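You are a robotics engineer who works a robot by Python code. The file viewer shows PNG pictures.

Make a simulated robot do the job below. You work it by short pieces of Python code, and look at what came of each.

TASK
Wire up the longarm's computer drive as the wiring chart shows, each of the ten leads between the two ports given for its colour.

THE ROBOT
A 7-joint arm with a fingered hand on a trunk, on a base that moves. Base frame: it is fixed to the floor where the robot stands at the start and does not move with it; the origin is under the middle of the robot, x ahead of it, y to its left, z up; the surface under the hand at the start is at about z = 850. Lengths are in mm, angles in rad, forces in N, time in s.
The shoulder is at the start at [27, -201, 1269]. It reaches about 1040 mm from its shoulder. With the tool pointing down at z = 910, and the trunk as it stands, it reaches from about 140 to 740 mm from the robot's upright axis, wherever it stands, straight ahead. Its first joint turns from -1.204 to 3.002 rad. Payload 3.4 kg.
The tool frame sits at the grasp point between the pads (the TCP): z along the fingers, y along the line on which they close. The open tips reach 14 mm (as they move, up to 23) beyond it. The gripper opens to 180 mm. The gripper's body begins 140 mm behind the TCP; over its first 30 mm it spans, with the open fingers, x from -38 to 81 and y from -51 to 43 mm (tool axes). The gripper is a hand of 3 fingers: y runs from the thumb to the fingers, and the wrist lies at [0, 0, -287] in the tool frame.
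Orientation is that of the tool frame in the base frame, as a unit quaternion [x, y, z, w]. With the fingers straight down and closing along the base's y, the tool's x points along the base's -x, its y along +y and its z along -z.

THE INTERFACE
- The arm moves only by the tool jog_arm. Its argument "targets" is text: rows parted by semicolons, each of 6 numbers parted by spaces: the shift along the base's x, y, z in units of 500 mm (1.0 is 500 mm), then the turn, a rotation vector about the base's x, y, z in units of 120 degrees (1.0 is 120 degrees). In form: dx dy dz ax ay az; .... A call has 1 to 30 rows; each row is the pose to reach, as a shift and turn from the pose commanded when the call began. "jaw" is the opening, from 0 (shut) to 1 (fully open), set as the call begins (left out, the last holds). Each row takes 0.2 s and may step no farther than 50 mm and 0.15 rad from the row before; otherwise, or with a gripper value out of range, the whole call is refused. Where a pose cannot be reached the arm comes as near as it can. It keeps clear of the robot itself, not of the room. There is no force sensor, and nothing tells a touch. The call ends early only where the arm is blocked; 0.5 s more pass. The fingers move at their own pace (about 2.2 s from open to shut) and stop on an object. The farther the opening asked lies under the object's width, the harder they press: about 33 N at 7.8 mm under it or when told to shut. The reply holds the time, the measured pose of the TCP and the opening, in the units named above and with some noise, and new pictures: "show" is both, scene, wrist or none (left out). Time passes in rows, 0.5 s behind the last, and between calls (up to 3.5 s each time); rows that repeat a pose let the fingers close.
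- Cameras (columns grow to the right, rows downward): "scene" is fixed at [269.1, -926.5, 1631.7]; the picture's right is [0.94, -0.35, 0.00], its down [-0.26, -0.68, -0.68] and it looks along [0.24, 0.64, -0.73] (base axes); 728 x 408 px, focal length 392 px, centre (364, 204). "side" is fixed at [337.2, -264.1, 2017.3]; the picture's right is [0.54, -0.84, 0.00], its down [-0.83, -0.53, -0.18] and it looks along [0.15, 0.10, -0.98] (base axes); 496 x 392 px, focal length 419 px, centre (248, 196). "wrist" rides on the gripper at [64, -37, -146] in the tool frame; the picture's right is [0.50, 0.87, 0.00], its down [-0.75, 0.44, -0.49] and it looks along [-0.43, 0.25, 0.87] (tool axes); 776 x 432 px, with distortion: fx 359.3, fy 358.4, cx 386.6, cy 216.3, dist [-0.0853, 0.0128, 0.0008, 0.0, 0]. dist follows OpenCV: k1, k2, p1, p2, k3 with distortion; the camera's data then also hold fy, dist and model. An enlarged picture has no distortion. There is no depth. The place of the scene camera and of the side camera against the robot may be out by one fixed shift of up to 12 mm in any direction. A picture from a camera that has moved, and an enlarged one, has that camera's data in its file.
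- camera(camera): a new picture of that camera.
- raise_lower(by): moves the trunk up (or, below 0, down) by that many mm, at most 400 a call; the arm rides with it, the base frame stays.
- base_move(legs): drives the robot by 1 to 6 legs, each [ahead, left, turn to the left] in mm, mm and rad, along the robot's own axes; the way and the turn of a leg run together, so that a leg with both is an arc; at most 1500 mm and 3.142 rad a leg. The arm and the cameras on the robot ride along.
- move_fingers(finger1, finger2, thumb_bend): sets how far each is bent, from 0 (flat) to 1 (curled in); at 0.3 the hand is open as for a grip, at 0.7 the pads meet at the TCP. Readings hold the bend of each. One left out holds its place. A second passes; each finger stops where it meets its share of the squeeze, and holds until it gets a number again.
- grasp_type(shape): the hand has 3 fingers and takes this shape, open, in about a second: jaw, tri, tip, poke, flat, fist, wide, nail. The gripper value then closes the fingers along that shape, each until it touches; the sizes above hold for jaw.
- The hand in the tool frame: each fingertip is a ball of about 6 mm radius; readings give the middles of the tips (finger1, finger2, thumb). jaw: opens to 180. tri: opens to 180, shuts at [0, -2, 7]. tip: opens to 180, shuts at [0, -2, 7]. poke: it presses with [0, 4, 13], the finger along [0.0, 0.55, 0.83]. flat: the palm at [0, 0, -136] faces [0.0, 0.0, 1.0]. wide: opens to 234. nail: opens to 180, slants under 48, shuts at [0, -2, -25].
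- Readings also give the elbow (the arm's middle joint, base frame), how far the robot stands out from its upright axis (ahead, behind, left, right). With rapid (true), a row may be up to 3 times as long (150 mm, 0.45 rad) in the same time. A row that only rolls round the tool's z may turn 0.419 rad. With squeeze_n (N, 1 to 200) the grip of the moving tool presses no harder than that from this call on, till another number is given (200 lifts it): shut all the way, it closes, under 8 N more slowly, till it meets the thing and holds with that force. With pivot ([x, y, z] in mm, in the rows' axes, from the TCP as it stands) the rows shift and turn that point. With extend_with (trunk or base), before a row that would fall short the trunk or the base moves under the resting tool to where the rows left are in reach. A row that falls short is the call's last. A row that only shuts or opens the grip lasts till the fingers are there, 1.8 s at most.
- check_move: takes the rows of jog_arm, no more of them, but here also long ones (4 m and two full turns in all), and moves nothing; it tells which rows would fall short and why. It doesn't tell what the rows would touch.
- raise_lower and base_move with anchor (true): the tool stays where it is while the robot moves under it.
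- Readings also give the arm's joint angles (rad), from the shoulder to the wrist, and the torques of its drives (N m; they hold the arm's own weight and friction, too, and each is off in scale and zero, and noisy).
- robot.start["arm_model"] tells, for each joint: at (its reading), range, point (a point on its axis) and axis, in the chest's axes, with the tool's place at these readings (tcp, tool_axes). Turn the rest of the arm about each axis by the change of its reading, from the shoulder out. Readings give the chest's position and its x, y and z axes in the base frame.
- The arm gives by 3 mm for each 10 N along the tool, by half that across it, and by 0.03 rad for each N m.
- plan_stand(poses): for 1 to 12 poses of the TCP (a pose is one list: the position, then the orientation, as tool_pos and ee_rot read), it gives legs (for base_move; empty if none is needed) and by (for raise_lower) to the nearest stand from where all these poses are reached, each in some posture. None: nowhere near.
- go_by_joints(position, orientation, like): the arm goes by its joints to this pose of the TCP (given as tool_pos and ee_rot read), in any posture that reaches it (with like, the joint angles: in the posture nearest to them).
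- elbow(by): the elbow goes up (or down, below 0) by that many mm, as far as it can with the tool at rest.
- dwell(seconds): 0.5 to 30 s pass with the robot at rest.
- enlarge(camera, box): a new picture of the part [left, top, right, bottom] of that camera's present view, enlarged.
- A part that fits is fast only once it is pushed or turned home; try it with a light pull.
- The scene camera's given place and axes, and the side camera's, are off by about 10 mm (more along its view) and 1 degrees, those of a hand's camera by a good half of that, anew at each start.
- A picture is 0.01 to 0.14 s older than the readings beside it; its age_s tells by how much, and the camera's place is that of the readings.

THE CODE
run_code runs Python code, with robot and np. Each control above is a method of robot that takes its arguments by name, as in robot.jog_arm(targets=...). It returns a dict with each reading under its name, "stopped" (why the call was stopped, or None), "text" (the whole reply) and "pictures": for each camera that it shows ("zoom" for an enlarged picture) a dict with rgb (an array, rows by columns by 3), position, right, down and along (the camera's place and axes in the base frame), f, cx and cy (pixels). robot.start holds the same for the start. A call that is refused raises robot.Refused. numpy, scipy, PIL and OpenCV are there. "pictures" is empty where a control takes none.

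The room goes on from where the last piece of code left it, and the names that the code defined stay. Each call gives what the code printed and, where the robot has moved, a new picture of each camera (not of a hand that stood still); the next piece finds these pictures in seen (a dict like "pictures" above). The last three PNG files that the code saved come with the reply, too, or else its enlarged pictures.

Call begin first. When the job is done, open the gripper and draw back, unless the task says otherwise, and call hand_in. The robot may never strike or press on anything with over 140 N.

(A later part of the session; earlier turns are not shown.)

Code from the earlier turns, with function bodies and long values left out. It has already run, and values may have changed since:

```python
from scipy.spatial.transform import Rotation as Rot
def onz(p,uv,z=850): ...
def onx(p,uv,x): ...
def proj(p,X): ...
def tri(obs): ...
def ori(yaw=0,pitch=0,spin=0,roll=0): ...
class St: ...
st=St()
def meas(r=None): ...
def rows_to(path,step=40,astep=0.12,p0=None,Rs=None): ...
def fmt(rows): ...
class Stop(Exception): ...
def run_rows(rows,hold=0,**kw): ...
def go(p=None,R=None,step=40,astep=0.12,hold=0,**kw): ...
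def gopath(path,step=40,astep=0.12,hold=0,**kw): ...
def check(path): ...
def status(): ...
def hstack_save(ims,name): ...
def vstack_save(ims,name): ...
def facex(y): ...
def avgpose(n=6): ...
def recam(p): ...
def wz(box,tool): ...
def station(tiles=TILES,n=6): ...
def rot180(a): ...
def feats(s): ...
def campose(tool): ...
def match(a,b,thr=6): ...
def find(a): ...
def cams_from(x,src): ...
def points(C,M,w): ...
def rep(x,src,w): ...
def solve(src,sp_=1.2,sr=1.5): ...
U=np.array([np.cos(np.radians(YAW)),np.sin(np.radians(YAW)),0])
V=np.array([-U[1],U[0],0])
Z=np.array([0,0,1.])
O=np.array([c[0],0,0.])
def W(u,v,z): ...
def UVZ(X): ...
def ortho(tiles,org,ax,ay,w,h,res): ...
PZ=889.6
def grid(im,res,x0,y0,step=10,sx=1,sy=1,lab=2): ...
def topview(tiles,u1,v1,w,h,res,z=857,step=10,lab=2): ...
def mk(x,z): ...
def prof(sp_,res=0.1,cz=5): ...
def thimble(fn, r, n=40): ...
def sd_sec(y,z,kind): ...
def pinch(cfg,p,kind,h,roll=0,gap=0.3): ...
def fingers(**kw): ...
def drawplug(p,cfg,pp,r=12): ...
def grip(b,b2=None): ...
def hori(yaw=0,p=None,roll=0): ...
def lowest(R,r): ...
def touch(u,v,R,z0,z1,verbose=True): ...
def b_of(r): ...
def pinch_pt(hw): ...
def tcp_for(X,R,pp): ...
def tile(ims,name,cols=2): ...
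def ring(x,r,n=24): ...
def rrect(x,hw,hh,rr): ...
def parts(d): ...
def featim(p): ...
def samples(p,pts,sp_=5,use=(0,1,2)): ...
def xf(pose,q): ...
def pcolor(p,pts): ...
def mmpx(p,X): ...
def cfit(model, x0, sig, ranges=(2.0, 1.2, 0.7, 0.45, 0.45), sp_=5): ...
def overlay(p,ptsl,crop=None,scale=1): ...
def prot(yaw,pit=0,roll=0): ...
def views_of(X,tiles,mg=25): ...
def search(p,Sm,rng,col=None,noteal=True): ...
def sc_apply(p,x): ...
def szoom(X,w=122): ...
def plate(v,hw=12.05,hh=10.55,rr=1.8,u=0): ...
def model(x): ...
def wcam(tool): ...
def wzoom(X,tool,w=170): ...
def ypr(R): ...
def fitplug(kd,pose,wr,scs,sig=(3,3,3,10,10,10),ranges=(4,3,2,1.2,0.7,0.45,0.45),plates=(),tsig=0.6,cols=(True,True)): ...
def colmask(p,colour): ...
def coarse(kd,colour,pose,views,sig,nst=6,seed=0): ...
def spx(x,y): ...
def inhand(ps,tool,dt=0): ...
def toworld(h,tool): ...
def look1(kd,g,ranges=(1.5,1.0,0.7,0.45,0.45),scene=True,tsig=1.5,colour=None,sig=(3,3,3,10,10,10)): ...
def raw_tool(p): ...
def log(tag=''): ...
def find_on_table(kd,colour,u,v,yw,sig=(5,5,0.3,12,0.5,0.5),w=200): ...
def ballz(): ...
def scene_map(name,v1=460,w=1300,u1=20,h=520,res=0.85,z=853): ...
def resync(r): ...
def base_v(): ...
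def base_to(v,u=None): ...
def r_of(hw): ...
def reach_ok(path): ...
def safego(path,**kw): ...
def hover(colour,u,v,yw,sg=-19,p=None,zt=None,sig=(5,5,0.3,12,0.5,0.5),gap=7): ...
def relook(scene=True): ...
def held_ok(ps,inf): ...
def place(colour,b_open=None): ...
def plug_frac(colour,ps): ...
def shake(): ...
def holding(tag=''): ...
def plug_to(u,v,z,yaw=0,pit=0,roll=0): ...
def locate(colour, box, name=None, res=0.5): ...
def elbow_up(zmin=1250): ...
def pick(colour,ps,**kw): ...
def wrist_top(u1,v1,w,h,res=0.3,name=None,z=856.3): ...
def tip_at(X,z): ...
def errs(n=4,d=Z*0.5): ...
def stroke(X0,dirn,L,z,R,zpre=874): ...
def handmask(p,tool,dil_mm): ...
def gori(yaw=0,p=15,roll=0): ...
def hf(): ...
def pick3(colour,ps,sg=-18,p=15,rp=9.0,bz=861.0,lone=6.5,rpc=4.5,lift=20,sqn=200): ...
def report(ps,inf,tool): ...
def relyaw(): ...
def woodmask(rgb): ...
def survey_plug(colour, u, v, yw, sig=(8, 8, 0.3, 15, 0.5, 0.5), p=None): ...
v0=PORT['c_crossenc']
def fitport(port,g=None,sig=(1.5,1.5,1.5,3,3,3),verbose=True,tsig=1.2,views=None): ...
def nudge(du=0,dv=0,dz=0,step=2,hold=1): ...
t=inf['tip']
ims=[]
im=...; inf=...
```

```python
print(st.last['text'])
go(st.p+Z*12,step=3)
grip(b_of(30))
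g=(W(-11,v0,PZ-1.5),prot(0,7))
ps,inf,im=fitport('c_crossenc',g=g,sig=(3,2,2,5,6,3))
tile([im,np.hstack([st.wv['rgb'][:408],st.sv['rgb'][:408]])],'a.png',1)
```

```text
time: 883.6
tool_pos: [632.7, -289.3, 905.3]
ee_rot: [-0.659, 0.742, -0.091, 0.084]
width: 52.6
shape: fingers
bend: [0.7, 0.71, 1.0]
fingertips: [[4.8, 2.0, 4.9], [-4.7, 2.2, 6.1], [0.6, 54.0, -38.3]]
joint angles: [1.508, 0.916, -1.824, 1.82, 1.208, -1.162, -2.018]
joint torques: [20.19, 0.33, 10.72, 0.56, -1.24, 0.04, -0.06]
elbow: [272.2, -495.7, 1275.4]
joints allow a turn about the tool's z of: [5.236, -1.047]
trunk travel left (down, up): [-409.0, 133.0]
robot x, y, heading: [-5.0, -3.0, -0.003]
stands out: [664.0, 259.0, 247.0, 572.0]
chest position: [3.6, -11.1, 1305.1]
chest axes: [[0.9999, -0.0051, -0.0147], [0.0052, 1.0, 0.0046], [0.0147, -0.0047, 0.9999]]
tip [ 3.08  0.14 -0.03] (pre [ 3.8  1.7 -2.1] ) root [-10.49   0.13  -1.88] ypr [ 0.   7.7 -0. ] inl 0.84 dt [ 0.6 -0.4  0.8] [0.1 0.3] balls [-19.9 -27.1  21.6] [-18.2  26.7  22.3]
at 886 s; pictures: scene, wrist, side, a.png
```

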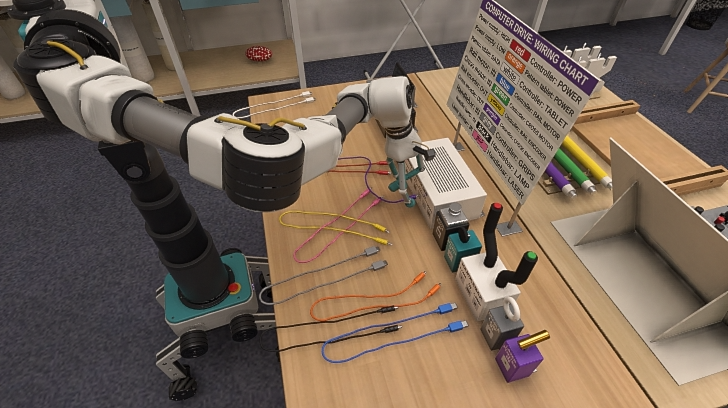

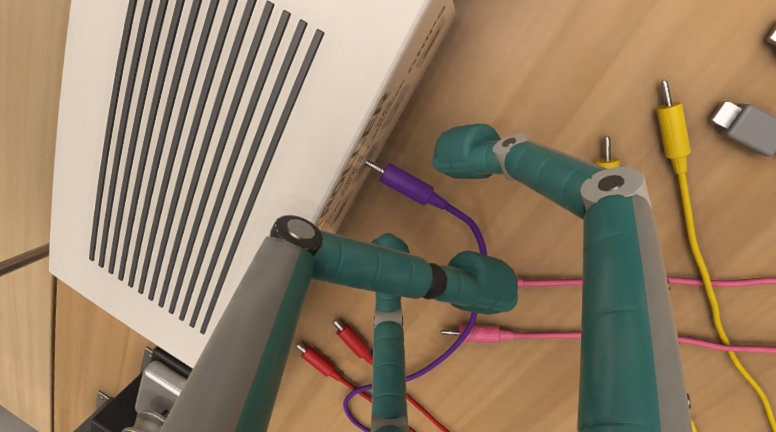

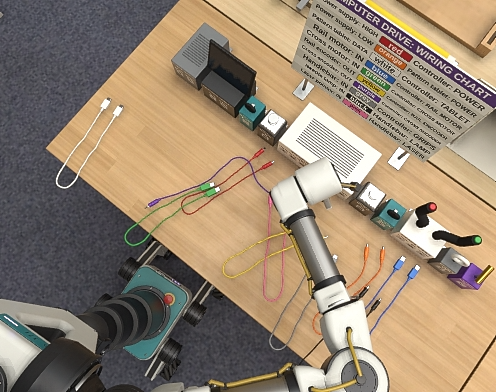

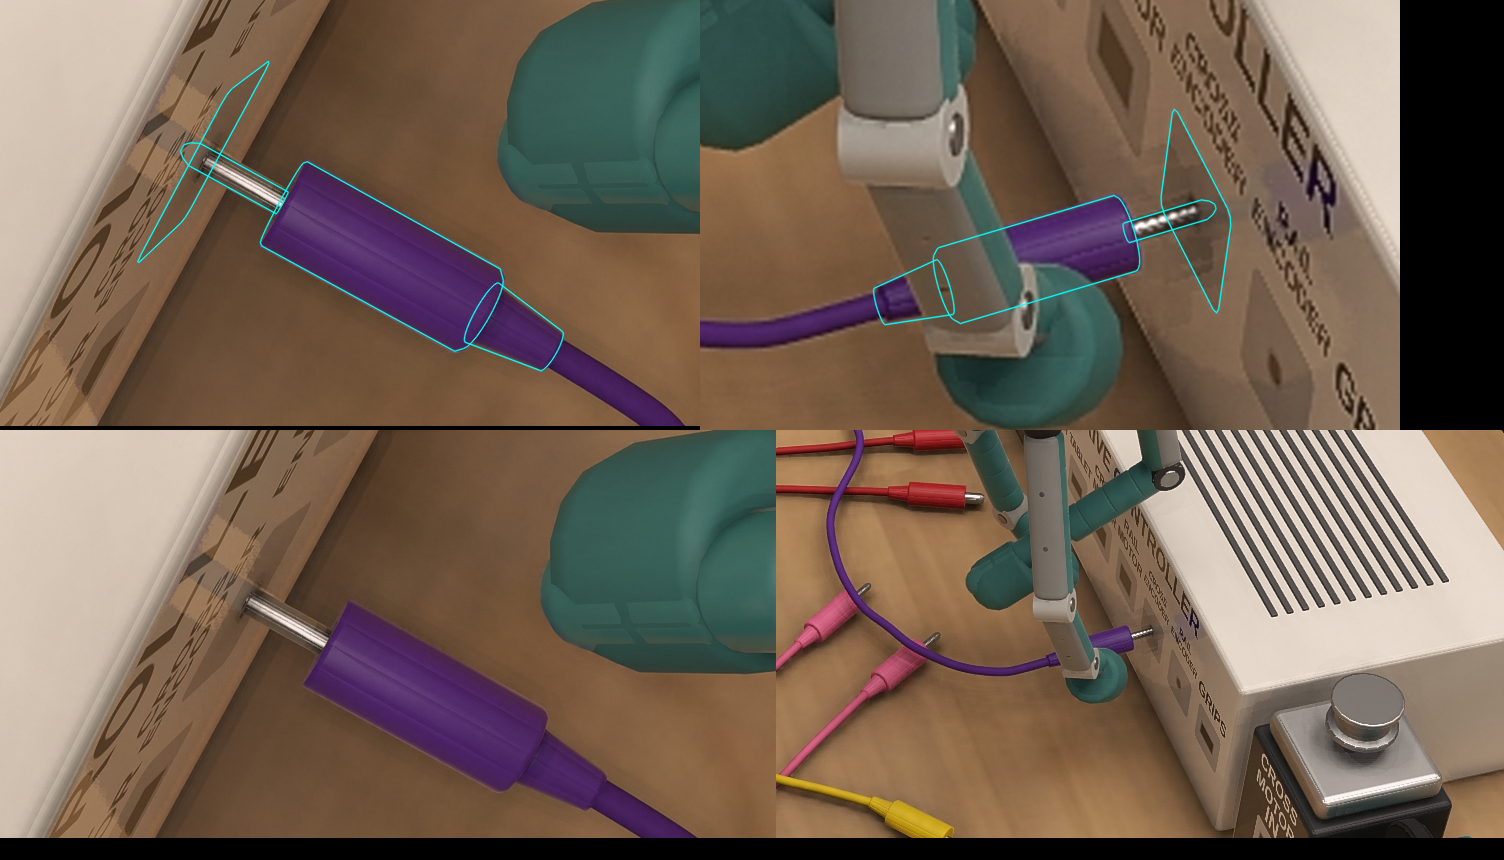

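```python
AM=robot.start['arm_model']; print(str(AM)[:900])
def jac(r=None):
    r=r or st.last; q=np.array(r['joint angles']); J_=AM['joints'] if 'joints' in AM else AM
    Rc=np.array(r['chest axes']).T; pc=np.array(r['chest position'])
    Rr=Rot.identity(); t=np.zeros(3); ax=[];pt=[]
    for k,j in enumerate(J_):
        a=Rr.apply(j['axis']); p=Rr.apply(j['point'])+t; ax.append(a); pt.append(p)
        Q=Rot.from_rotvec(a/np.linalg.norm(a)*(q[k]-j['at'])); t=Q.apply(t-p)+p; Rr=Q*Rr
    tcp=Rr.apply(AM['tcp'])+t
    J=np.array([Rc@np.cross(a,tcp-p)/1000 for a,p in zip(ax,pt)])
    return J,Rc@tcp+pc
try:
    J,tc=jac(); print(tc,meas()[0]); print((J@np.c_[U,V,Z]).round(3))
except Exception as e: print('ERR',e)
```

```text
{'at': [1.74952, 0.20019, -1.14319, 1.64689, 1.77325, -2.01062, -0.04695], 'range': [[-1.15192, 2.96706], [-0.40143, 2.56563], [-2.56563, 2.56563], [0.03491, 2.51327], [-2.86234, 2.86234], [-2.00713, 2.00713], [-3.00197, 3.00197]], 'point': [[15.7, -123.3, 0.8], [15.7, -198.3, 0.9], [127.0, -221.2, 21.5], [389.9, -246.0, 83.5], [424.3, -147.3, 138.4], [497.7, 68.2, 242.8], [499.3, 68.1, 187.8]], 'axis': [[-0.0001, -1.0, 0.0021], [0.1811, -0.0021, -0.9835], [0.9638, -0.1986, 0.1779], [-0.246, -0.4046, 0.8808], [0.0294, 0.9052, 0.424], [0.9985, -0.0462, 0.0293], [0.0291, -0.0032, -0.9996]], 'slides': [False, False, False, False, False, False, False], 'tcp': [506.1, 67.3, -44.3], 'tool_axes': [[-0.9996, -0.0007, -0.0291], [-0.0006, 1.0, -0.0032], [0.0291, -0.0032, -0.9996]]}
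ERR string indices must be integers, not 'str'
at 886 s; pictures: none, as the robot has not moved
```

```python
def jac(r=None):
    r=r or st.last; q=np.array(r['joint angles'])
    Rc=np.array(r['chest axes']).T; pc=np.array(r['chest position'])
    Rr=Rot.identity(); t=np.zeros(3); ax=[];pt=[]
    for k in range(7):
        a=Rr.apply(AM['axis'][k]); p=Rr.apply(AM['point'][k])+t; ax.append(a); pt.append(p)
        Q=Rot.from_rotvec(a/np.linalg.norm(a)*(q[k]-AM['at'][k])); t=Q.apply(t-p)+p; Rr=Q*Rr
    tcp=Rr.apply(AM['tcp'])+t
    J=np.array([Rc@np.cross(a,tcp-p)/1000 for a,p in zip(ax,pt)])
    return J,Rc@tcp+pc
J,tc=jac(); print(tc,meas()[0]); print((J@np.c_[U,V,Z]).round(3))
def tq(n=3):
    o=[st.last['joint torques']]
    for k in range(n-1): st.last=robot.dwell(seconds=0.5); o.append(st.last['joint torques'])
    return np.mean(o,0)
def force(t,t0):
    J=jac()[0]@np.c_[U,V,Z]; w=1/np.array([.6,.5,.45,.45,.2,.2,.2]); return np.linalg.lstsq(J*w[:,None],(t-t0)*w,rcond=None)[0]
R=hori(0); pp=pinch_pt(4)
X=xf(ps,[-33.5,0,0]); print(UVZ(X)-[0,v0,PZ])
grip(b_of(17))
go(tcp_for(X+Z*22,R,pp),R,step=5); e=meas()[0]+inf['dt']*0-st.p; print(UVZ(e+O))
go(tcp_for(X+Z*8,R,pp)-e*[1,1,0],step=3)
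ps,inf,im=fitport('c_crossenc',g=ps,sig=(1,1,1,3,3,3))
tile([im,np.hstack([st.wv['rgb'][:408],st.sv['rgb'][:408]])],'a.png',1)
```

```text
[ 631.99 -287.48  919.9 ] [ 635.3 -289.7  916.4]
[[ 0.38  0.04  0.61]
 [-0.01 -0.64  0.  ]
 [ 0.28  0.24  0.44]
 [-0.29  0.4   0.  ]
 [-0.23  0.1  -0.12]
 [ 0.13  0.26  0.03]
 [ 0.   -0.    0.  ]]
[-43.69   0.12  -6.39]
[-0.89 -1.94 -2.56]
tip [ 3.21 -0.04  0.45] (pre [ 3.5  0.7 -0.1] ) root [-10.34   0.05  -1.59] ypr [-0.4  8.6  0. ] inl 0.84 dt [ 0.3 -0.5  0.8] [0.1 0.3] balls [-33.5 -15.8   6.5] [-33.1  13.9   4.9]
at 889 s; pictures: scene, wrist, side, a.png
```

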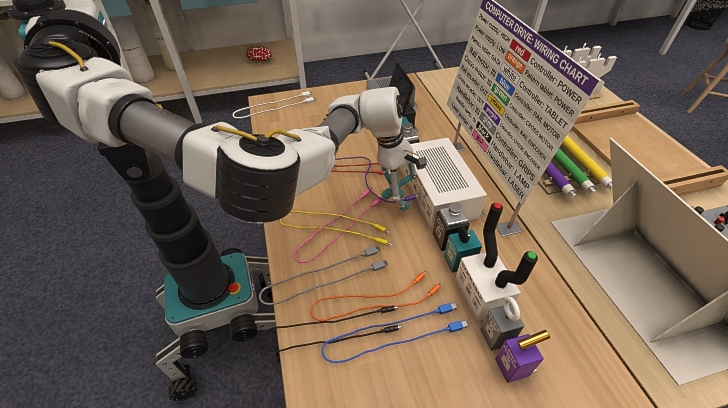

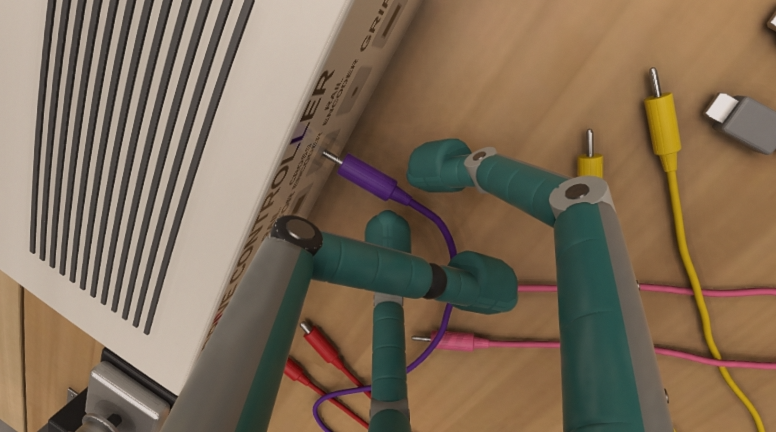

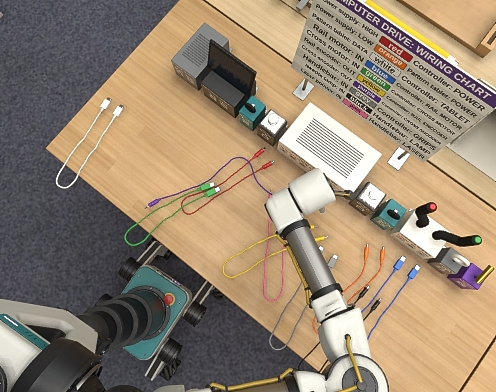

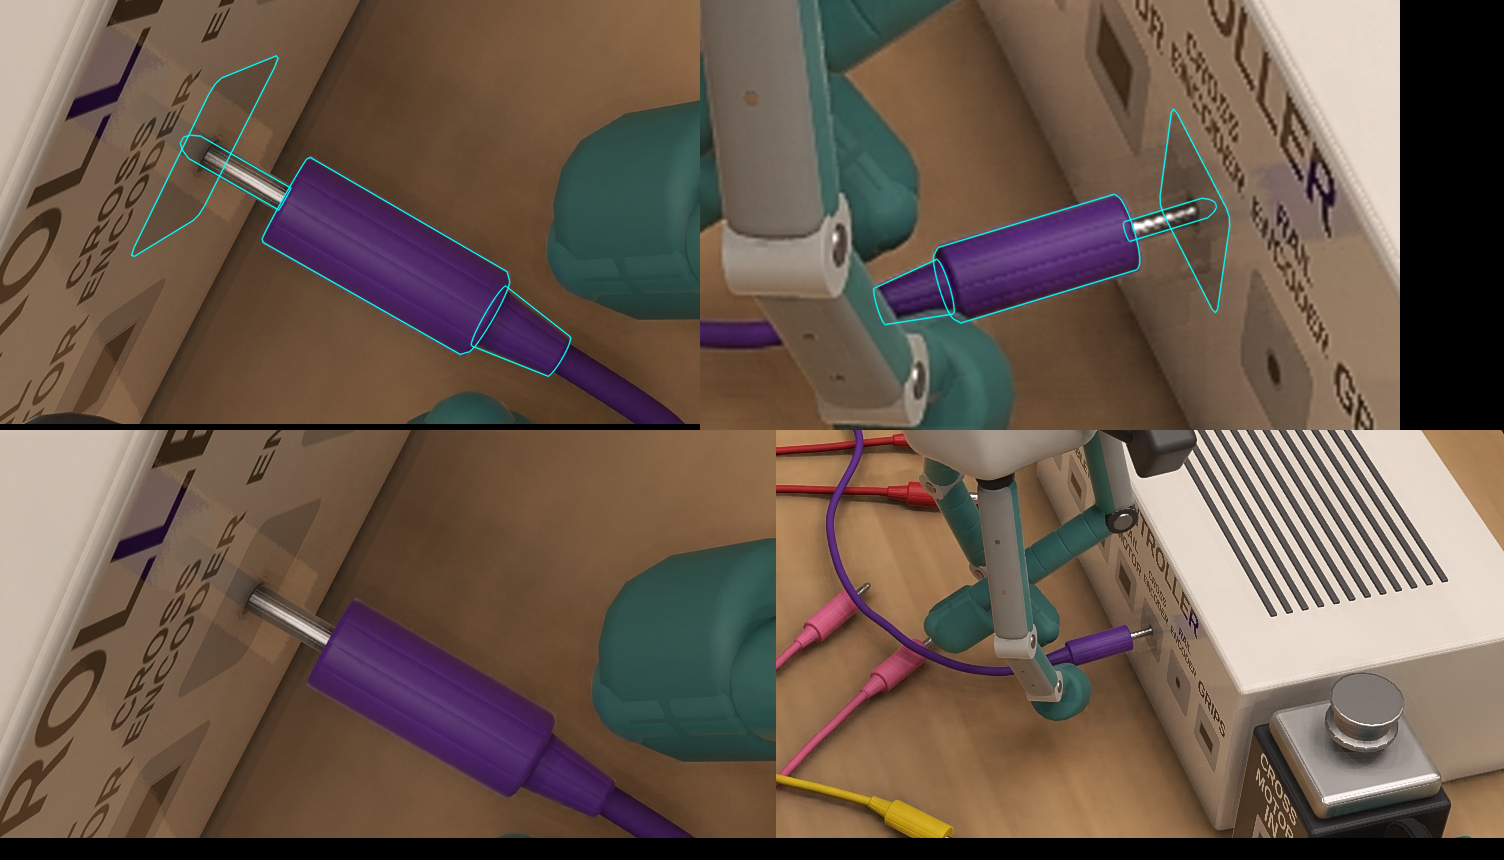

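```python
nudge(-2.5,1.0,-6.3,step=2)
ps,inf,im0=fitport('c_crossenc',g=ps,sig=(1,1,1,3,3,3))
grip(b_of(9.0)); log()
ps,inf,im1=fitport('c_crossenc',g=ps,sig=(1,1,1,3,3,3))
nudge(0,0,6.0,step=1.5); log()
ps,inf,im2=fitport('c_crossenc',g=(W(-10.5,v0,PZ-.5),prot(0,2)),sig=(1,1,1,3,5,3))
tile([im0,im1,im2],'a.png',1)
```

```text
tip [ 3.13 -0.09  0.4 ] (pre [3.5 0.3 0.1] ) root [-10.43  -0.03  -1.52] ypr [-0.3  8.1  0. ] inl 0.81 dt [-0.1 -0.3 -0.2] [0.1 0.3] balls [-37.1 -15.1   0.8] [-36.5  14.7  -0.8]
 t 891.1 err [ 1.   -3.54 -1.06] [ 0.2   0.27 -0.08] ft [[10.2, 6.6, 7.0], [-10.9, 5.2, 6.8]] [0.68, 0.68] tq [19.81, 1.63, 10.83, 1.15, -1.08, 0.04]
tip [ 3.12 -0.23  0.48] (pre [3.2 0.  0.3] ) root [-10.48  -0.15  -1.22] ypr [-0.3  7.1  0. ] inl 0.82 dt [-0.1 -0.3 -0.3] [0.1 0.3] balls [-35.1 -11.   -0.6] [-33.8  10.1  -0.1]
 t 892.3 err [ 0.69 -3.47 -1.56] [ 0.2   0.27 -0.08] ft [[10.2, 6.6, 7.0], [-10.9, 5.2, 6.8]] [0.68, 0.68] tq [20.24, 1.85, 10.76, 1.61, -0.93, -0.1]
tip [ 3.01 -0.29  0.9 ] (pre [ 3.  -0.2  1. ] ) root [-10.52  -0.11  -1.2 ] ypr [-0.8  8.8  0. ] inl 0.85 dt [ 0.5 -0.5 -0.1] [0.1 0.2] balls [-33.8 -11.5   6. ] [-32.7   9.6   6.4]
at 892 s; pictures: scene, wrist, side, a.png
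```

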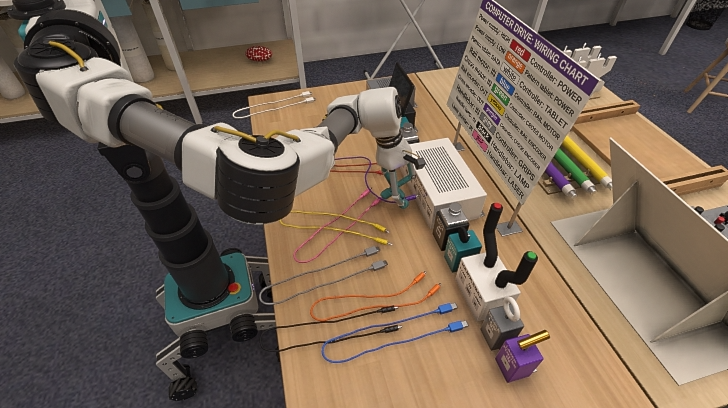

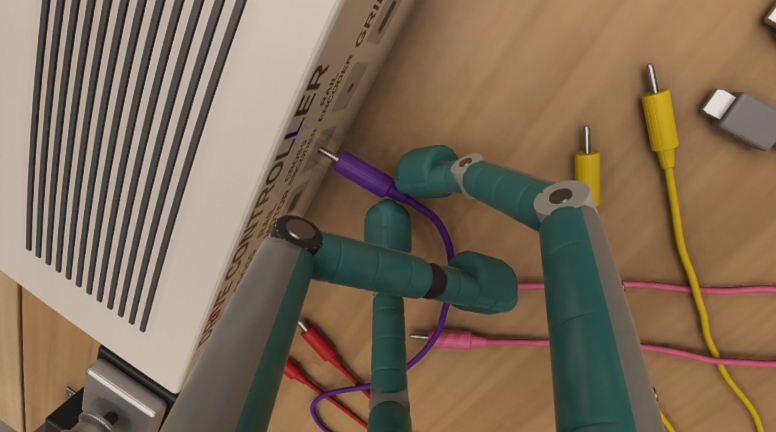

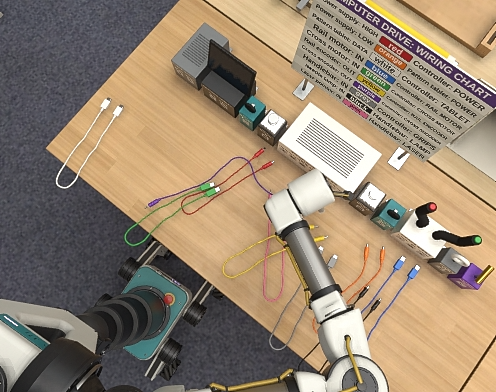

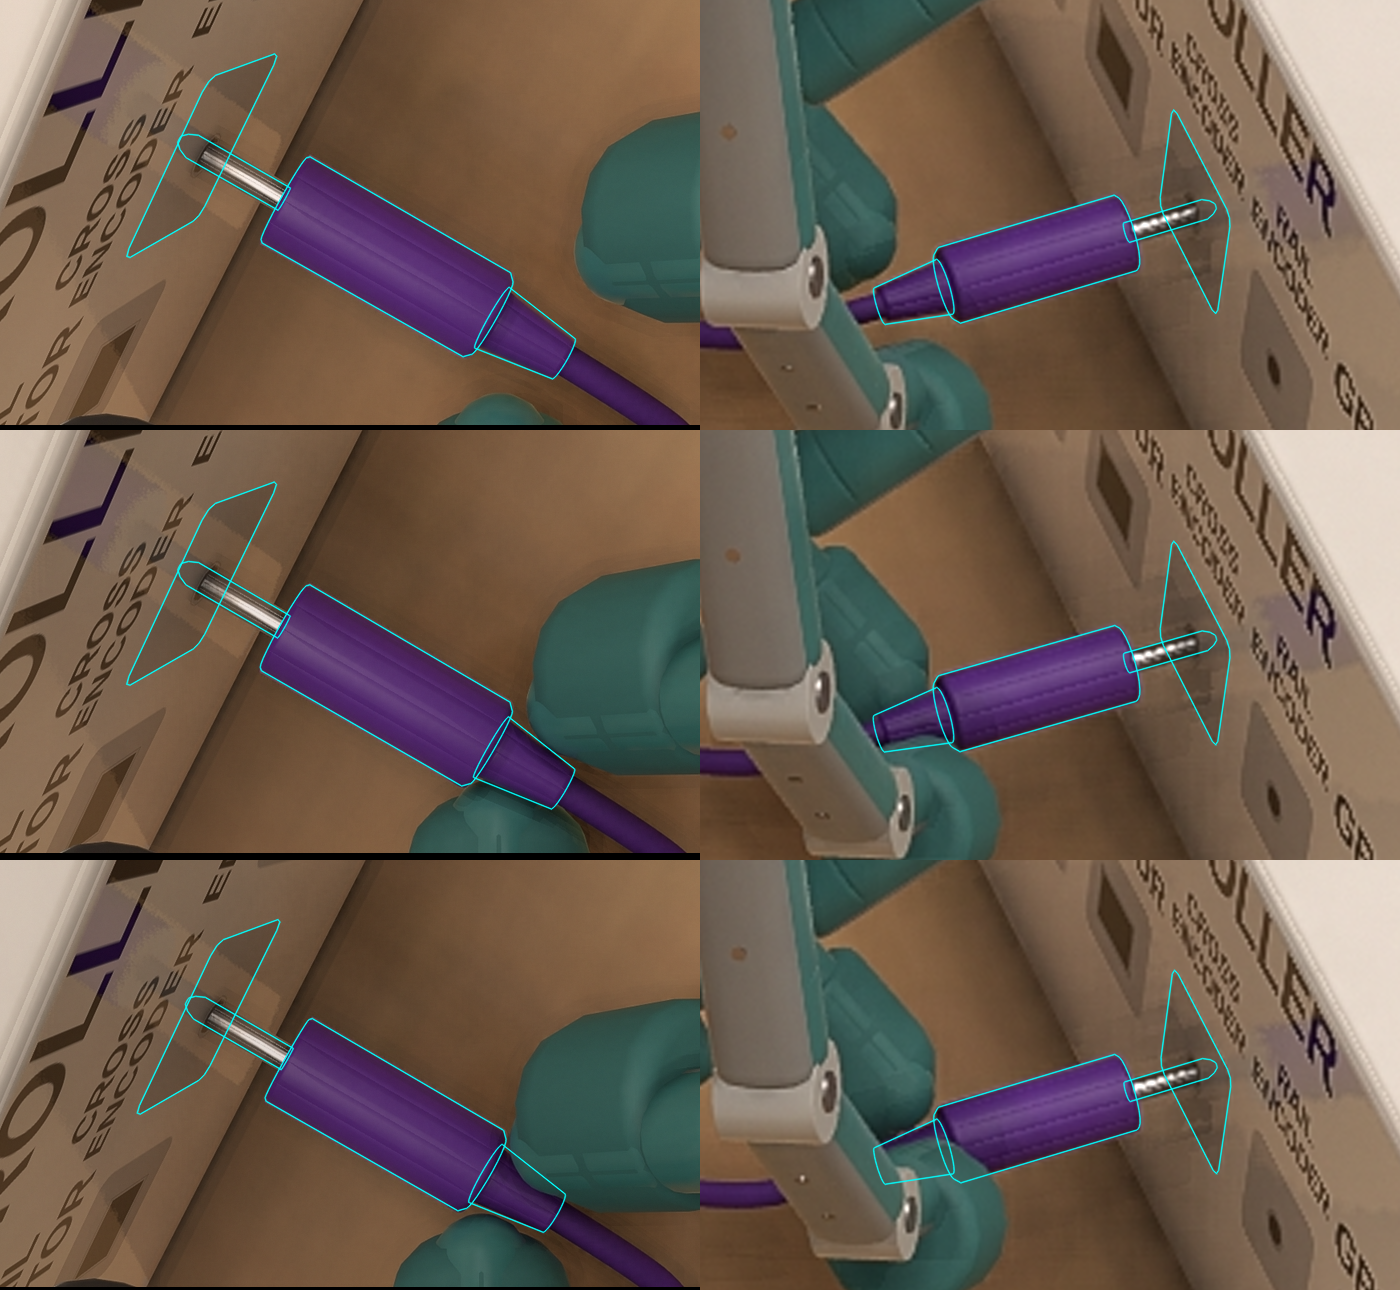

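```python
nudge(-0.8,0.6,-6.5,step=2)
ps,inf,im0=fitport('c_crossenc',g=ps,sig=(1,1,1,3,3,3))
grip(0.71); log()
ps,inf,im1=fitport('c_crossenc',g=ps,sig=(1,1,1,3,3,3))
tile([im0,im1,np.hstack([st.wv['rgb'][:408],st.sv['rgb'][:408]])],'a.png',1)
```

```text
tip [ 3.02 -0.4   0.86] (pre [3.2 0.1 0.4] ) root [-10.55  -0.16  -1.01] ypr [-1.   7.8  0.1] inl 0.84 dt [ 0.3 -0.8  0.3] [0.1 0.3] balls [-35.9 -11.2  -0.8] [-34.9   9.9  -0.3]
 t 894.7 err [ 1.03 -3.51 -2.36] [ 0.2   0.27 -0.08] ft [[4.1, 1.9, 5.9], [-4.3, 1.1, 5.8]] [0.71, 0.71] tq [20.11, 1.33, 10.75, 1.57, -0.98, 0.03]
tip [ 3.24 -0.48  1.03] (pre [3.7 0.1 1.1] ) root [-10.4   -0.46   2.32] ypr [-0.1 -5.4 -0.1] inl 0.86 dt [ 0.4 -0.4  0.5] [0.1 0.2] balls [-30.1  -3.9 -10.1] [-29.4   4.5  -9.7]
at 895 s; pictures: scene, wrist, side, a.png
```

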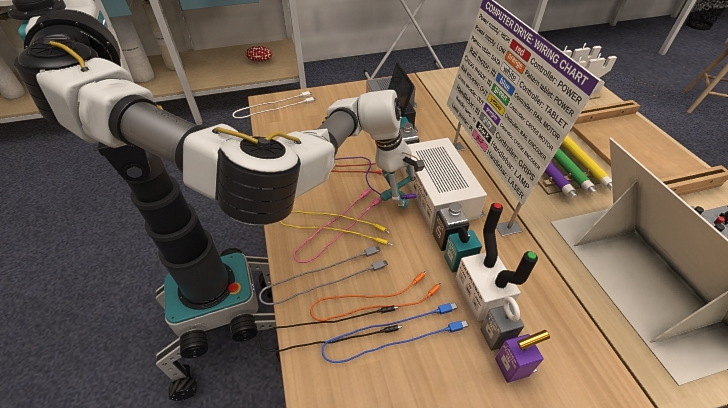

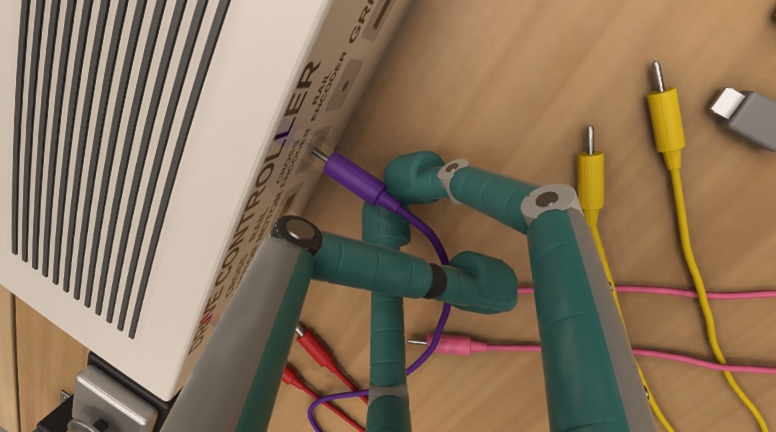

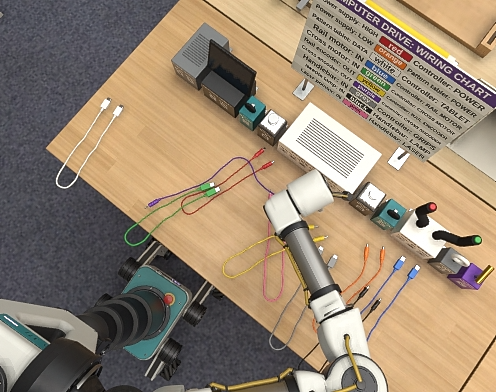

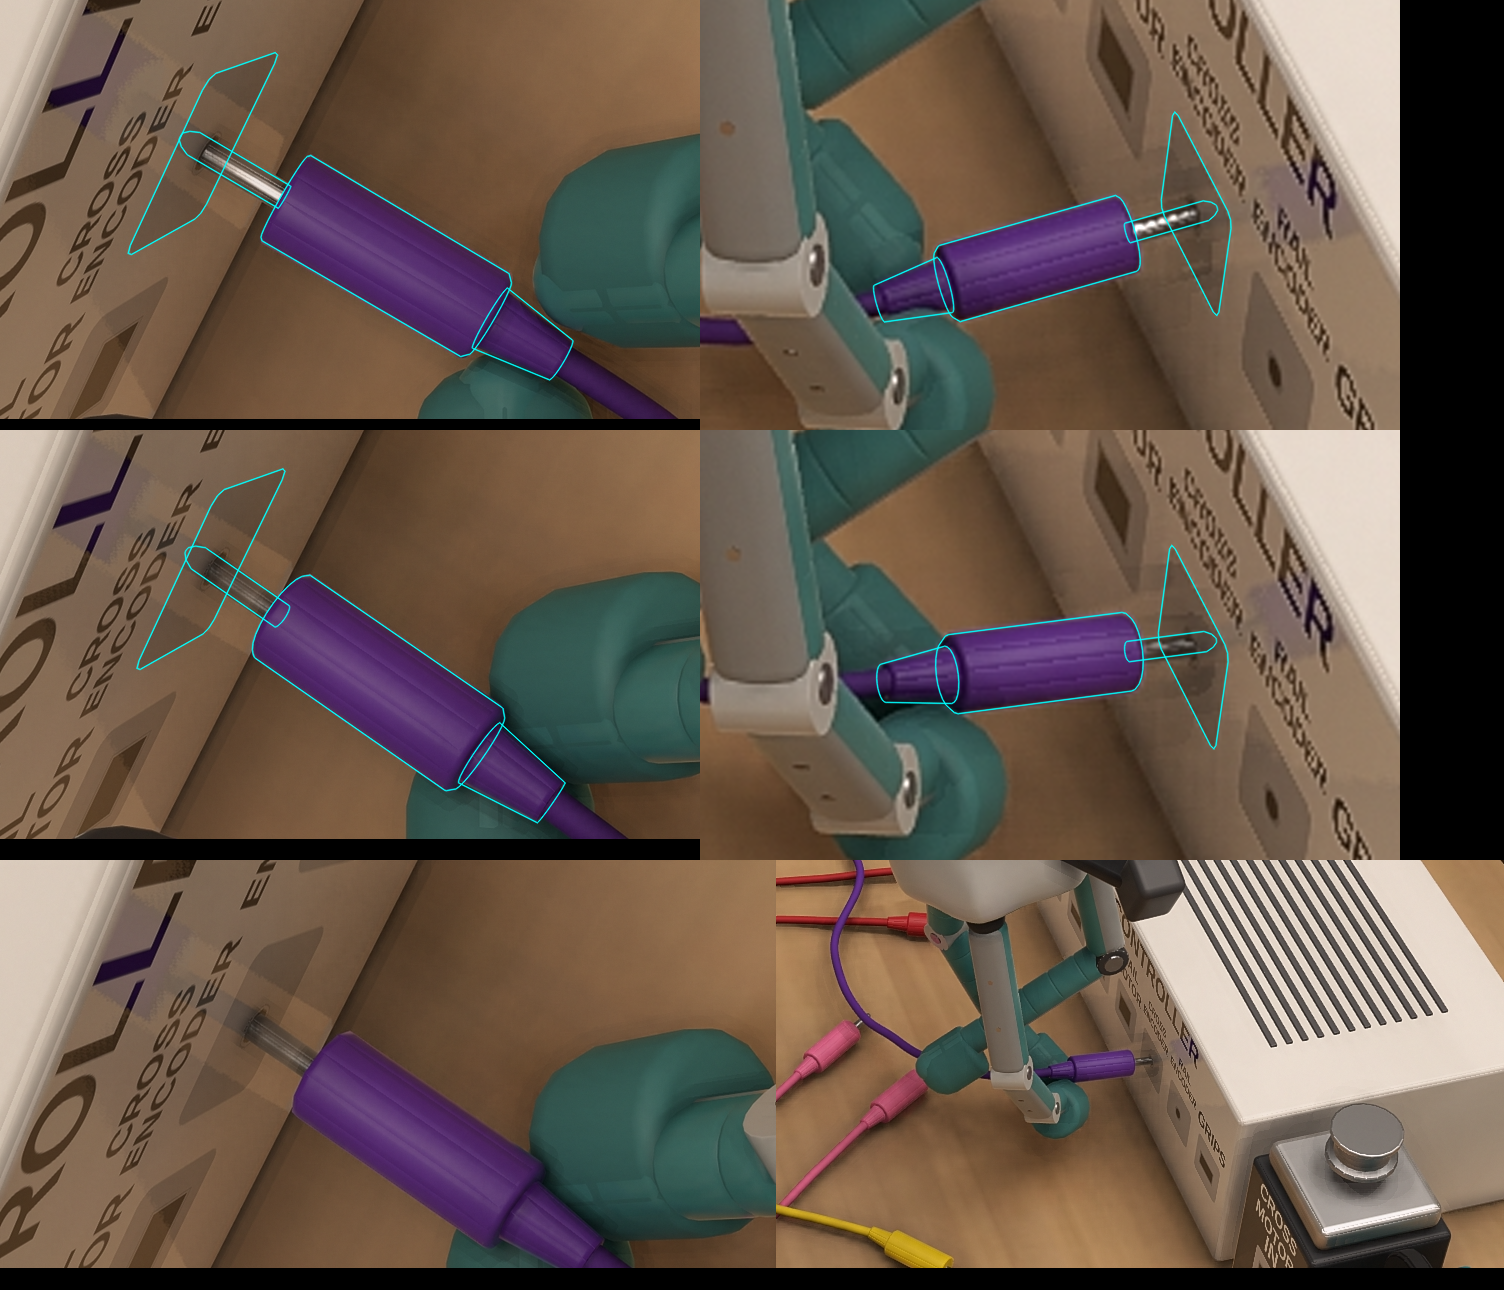

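```python
ims=[]
for k in range(3):
    nudge(-3,0,0,step=1.5)
    ps,inf,im=fitport('c_crossenc',g=ps,sig=(1,1,1.5,3,5,3)); ims.append(im)
tile(ims,'a.png',1)
```

```text
tip [ 2.91 -0.22  0.63] (pre [ 3.  -0.1  0.6] ) root [-10.76   0.02   1.52] ypr [-1.  -3.8 -0.1] inl 0.87 dt [ 0.8 -0.8 -0.3] [0.1 0.2] balls [-33.7  -4.3  -8.2] [-34.2   3.7  -8.2]
tip [ 3.   -0.02  0.17] (pre [ 3.2  0.4 -0. ] ) root [-10.67  -0.04   1.06] ypr [ 0.1 -3.7 -0.1] inl 0.87 dt [ 1.6 -0.   1.1] [0.1 0.3] balls [-36.6  -4.5  -7.8] [-37.    3.5  -7.8]
tip [ 2.85 -0.12  0.33] (pre [ 3.1  0.5 -0.1] ) root [-10.83   0.15   0.8 ] ypr [-1.1 -1.9 -0.2] inl 0.87 dt [ 1.2 -0.7  0.6] [0.1 0.3] balls [-39.9  -4.9  -6.8] [-39.7   3.2  -7.2]
at 897 s; pictures: scene, wrist, side, a.png
```

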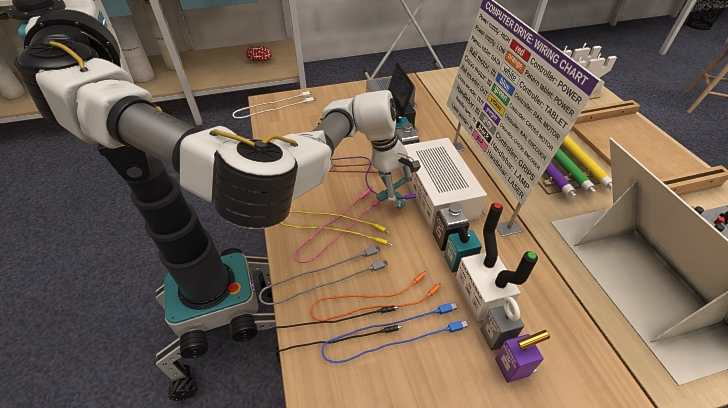

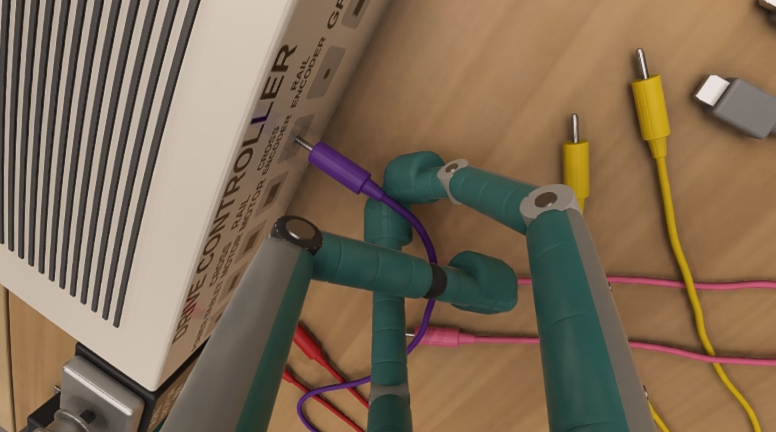

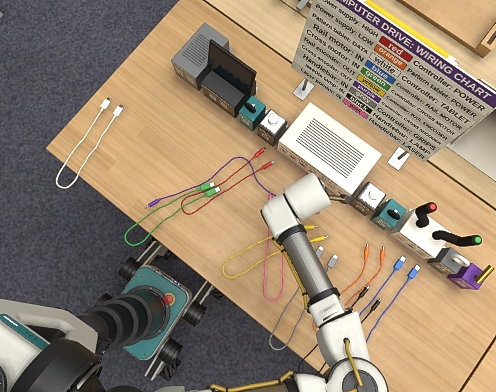

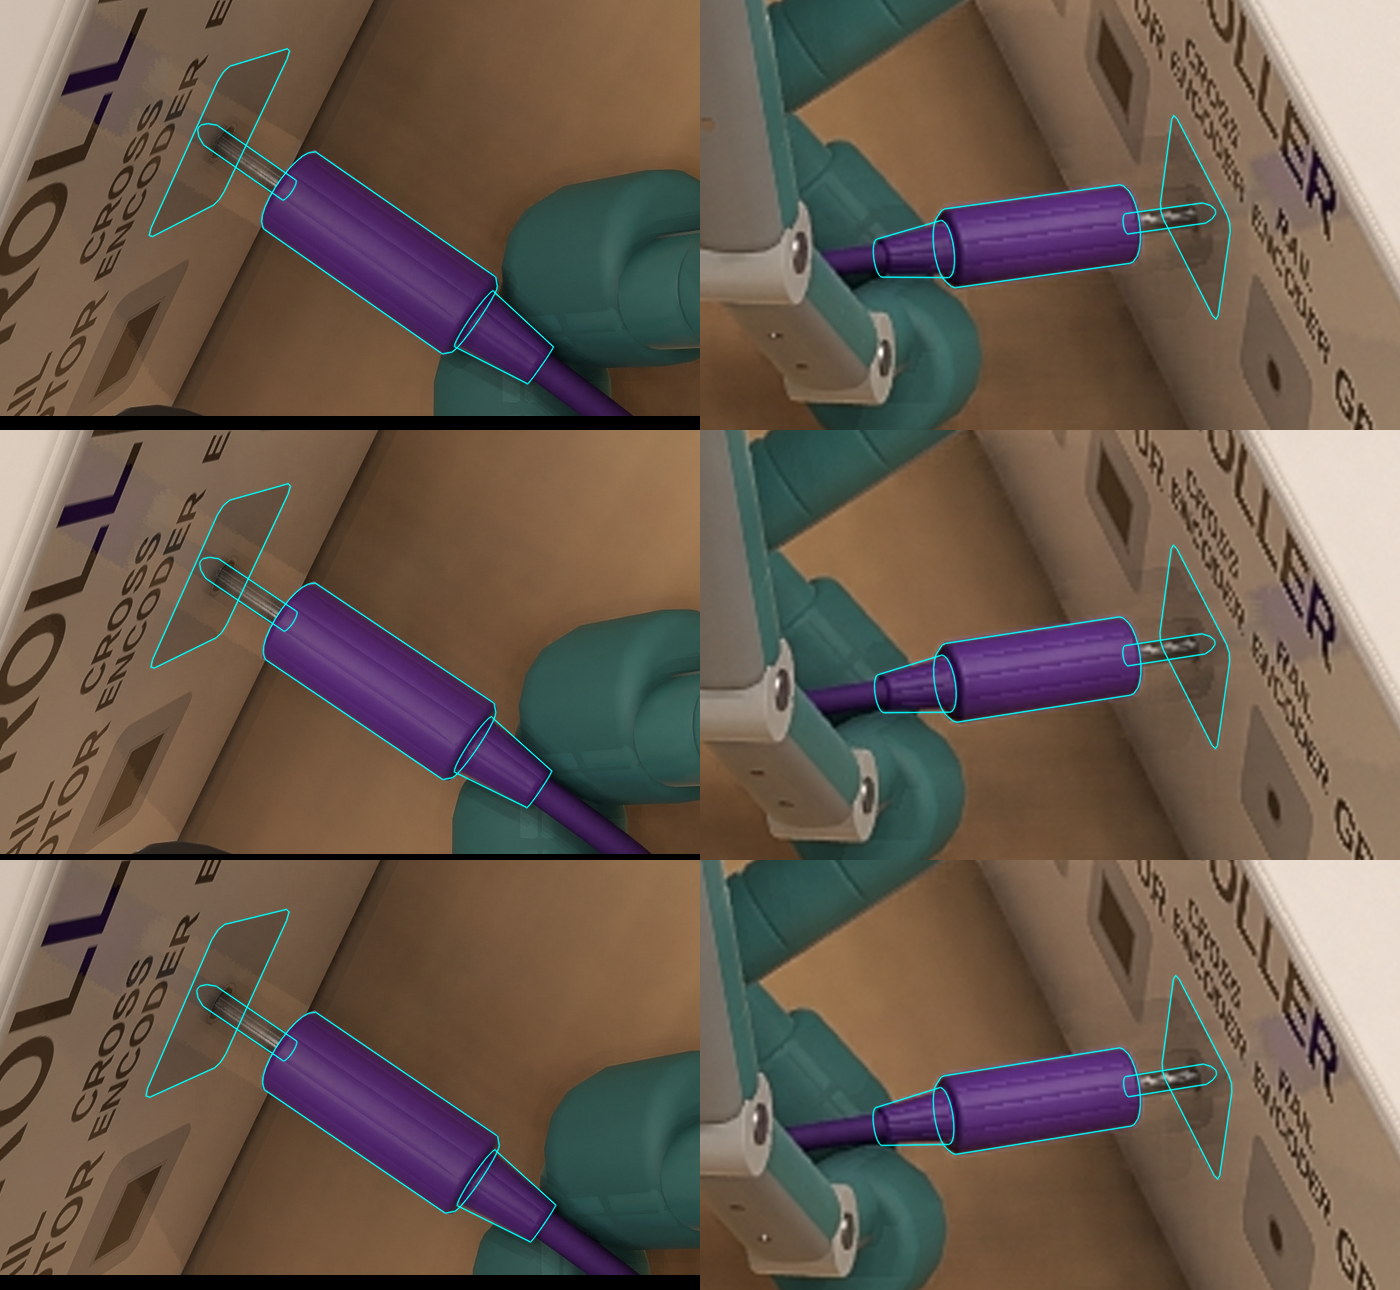

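```python
ims=[]
nudge(5,0,-2.6,step=1.5); t0=tq(4)
ps,inf,im=fitport('c_crossenc',g=ps,sig=(1,1,1.5,3,5,3)); ims.append(im)
for k in range(2):
    nudge(2.5,0,0,step=1.25); print('F',force(tq(3),t0).round(1),st.last['fingertips'][:2])
    ps,inf,im=fitport('c_crossenc',g=ps,sig=(2,1,1.5,3,5,3)); ims.append(im)
tile(ims,'a.png',1)
```

```text
tip [ 2.67 -0.12  0.34] (pre [ 2.8 -0.   0.3] ) root [-11.03   0.03   0.45] ypr [-0.6 -0.4 -0.1] inl 0.86 dt [ 0.6 -0.3 -0.3] [0.1 0.3] balls [-35.1  -4.5  -8. ] [-35.3   2.3  -8.2]
F [ 0.7  0.2 -1. ] [[4.1, 1.9, 5.9], [-2.7, 2.1, 6.1]]
tip [ 2.72 -0.05  0.26] (pre [ 3.1  0.7 -0.3] ) root [-10.98   0.09   0.53] ypr [-0.6 -1.1 -0.1] inl 0.86 dt [-0.1 -0.5  0.1] [0.1 0.2] balls [-32.2  -4.5  -8.5] [-32.4   2.3  -8.8]
F [ 0.2  0.1 -0. ] [[4.1, 1.9, 5.9], [-2.9, 2.5, 6.4]]
tip [2.75 0.1  0.06] (pre [2.8 0.2 0.2] ) root [-10.94   0.32   0.45] ypr [-1.  -1.6 -0.1] inl 0.86 dt [ 1.3 -0.4 -0.1] [0.1 0.3] balls [-29.8  -5.   -9.3] [-30.4   2.   -9.9]
at 903 s; pictures: scene, wrist, side, a.png
```

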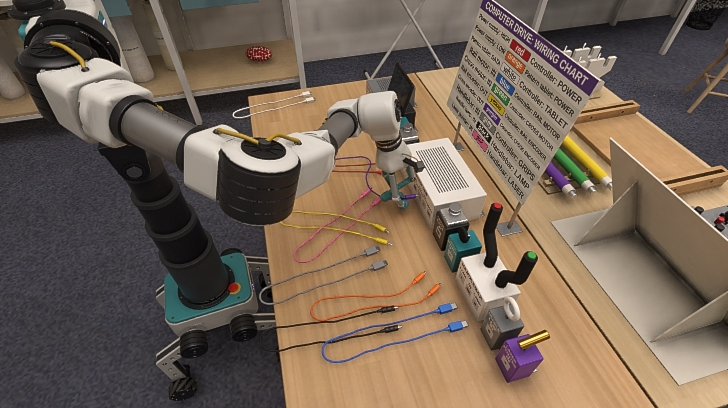

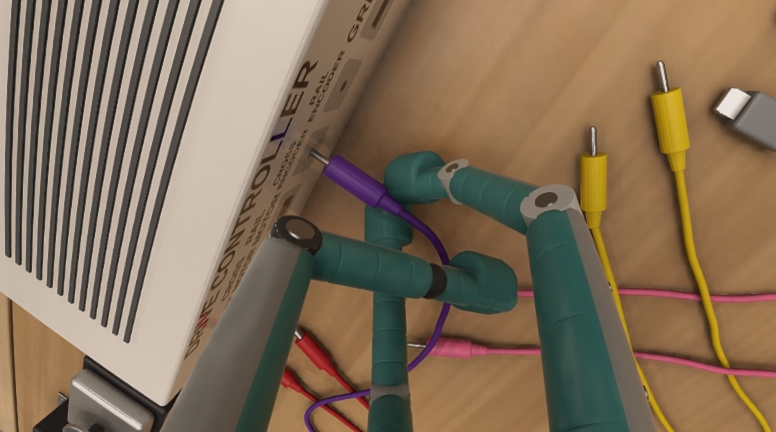

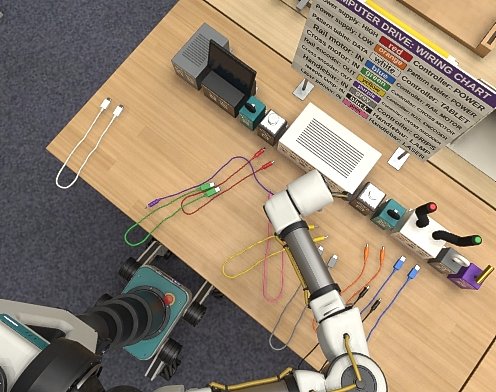

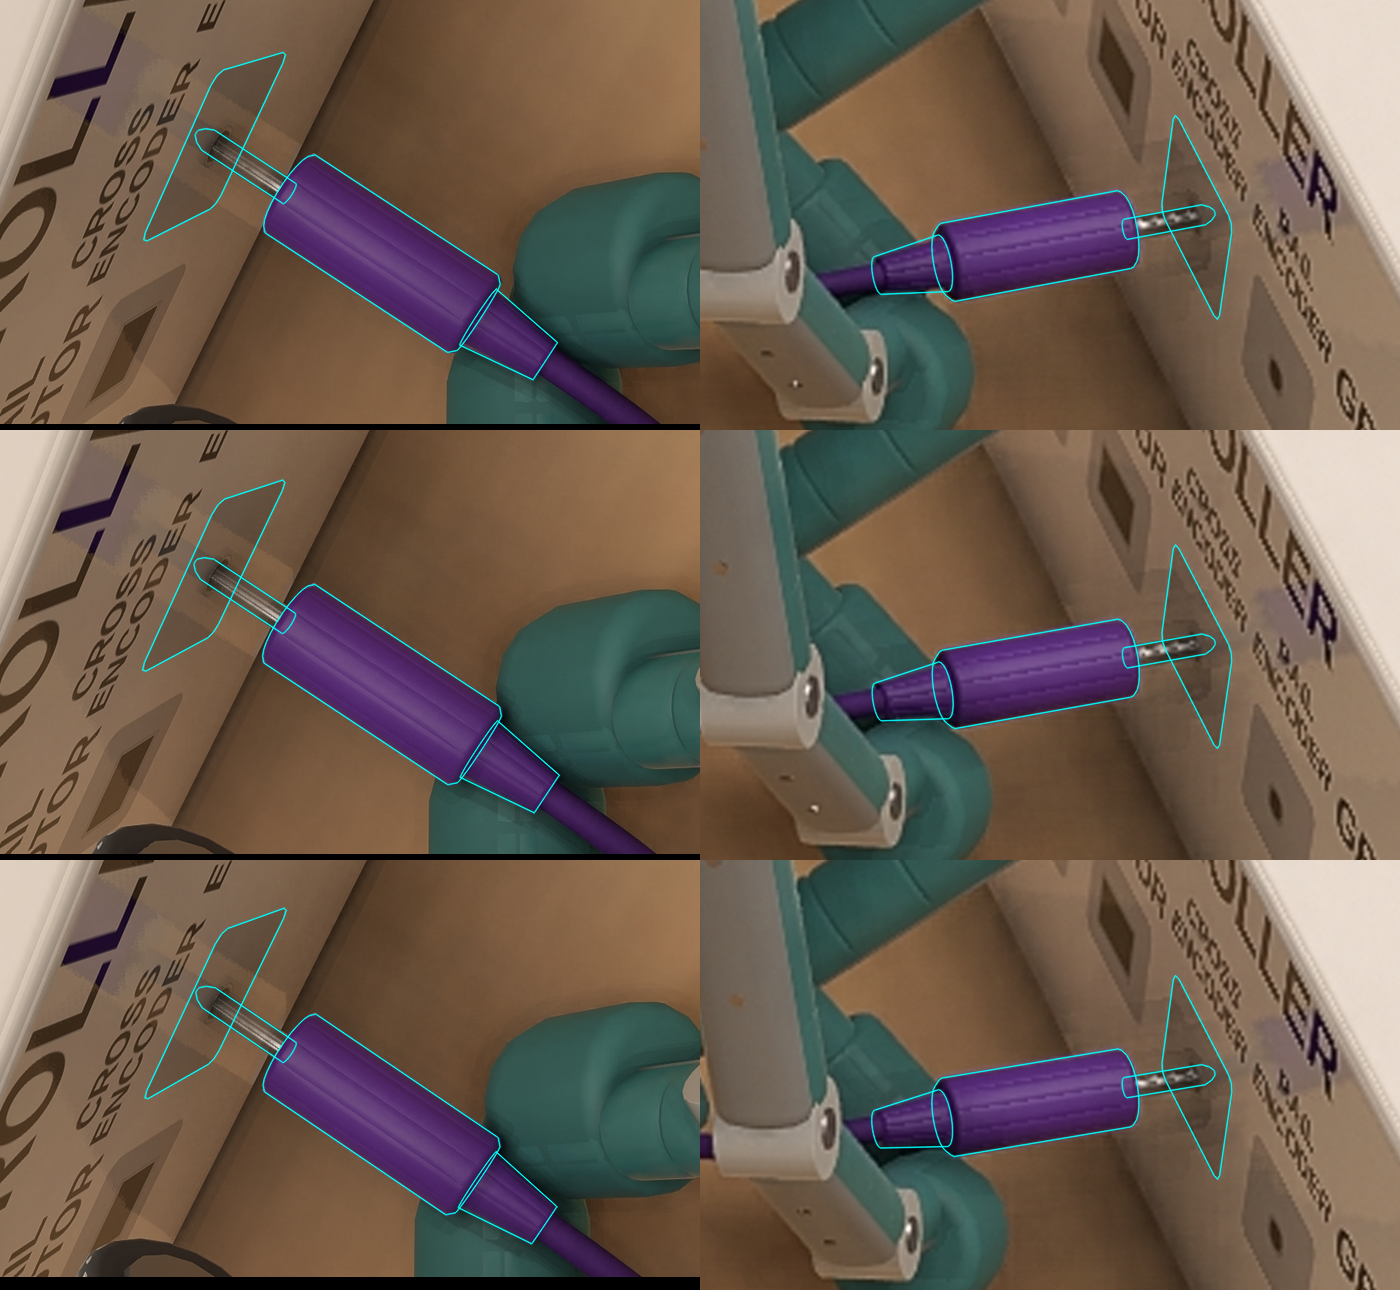

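```python
ims=[]
for k in range(2):
    nudge(2.5,0,0,step=1.25); print('F',force(tq(3),t0).round(1),st.last['fingertips'][:2])
    ps,inf,im=fitport('c_crossenc',g=ps,sig=(2,1,1.5,3,5,3)); ims.append(im)
tile(ims,'a.png',1)
```

```text
F [ 0.3  0.  -0. ] [[4.1, 1.9, 5.9], [-2.9, 2.5, 6.4]]
tip [ 2.82  0.13 -0.01] (pre [ 2.9  0.6 -0.2] ) root [-10.84   0.5    0.92] ypr [-1.6 -3.9 -0.2] inl 0.84 dt [ 1.2 -0.8  0. ] [0.2 0.4] balls [-26.5  -4.5 -10.6] [-27.1   2.5 -11.3]
F [ 0.4 -0.2 -0.4] [[4.1, 1.9, 5.9], [-2.9, 2.5, 6.4]]
tip [2.8  0.05 0.14] (pre [ 3.2  1.  -0.5] ) root [-10.85   0.4    1.25] ypr [-1.5 -4.6 -0.2] inl 0.84 dt [ 0.2 -1.   0.3] [0.1 0.3] balls [-22.4  -4.7 -10.7] [-23.    2.3 -11.3]
at 907 s; pictures: scene, wrist, side, a.png
```

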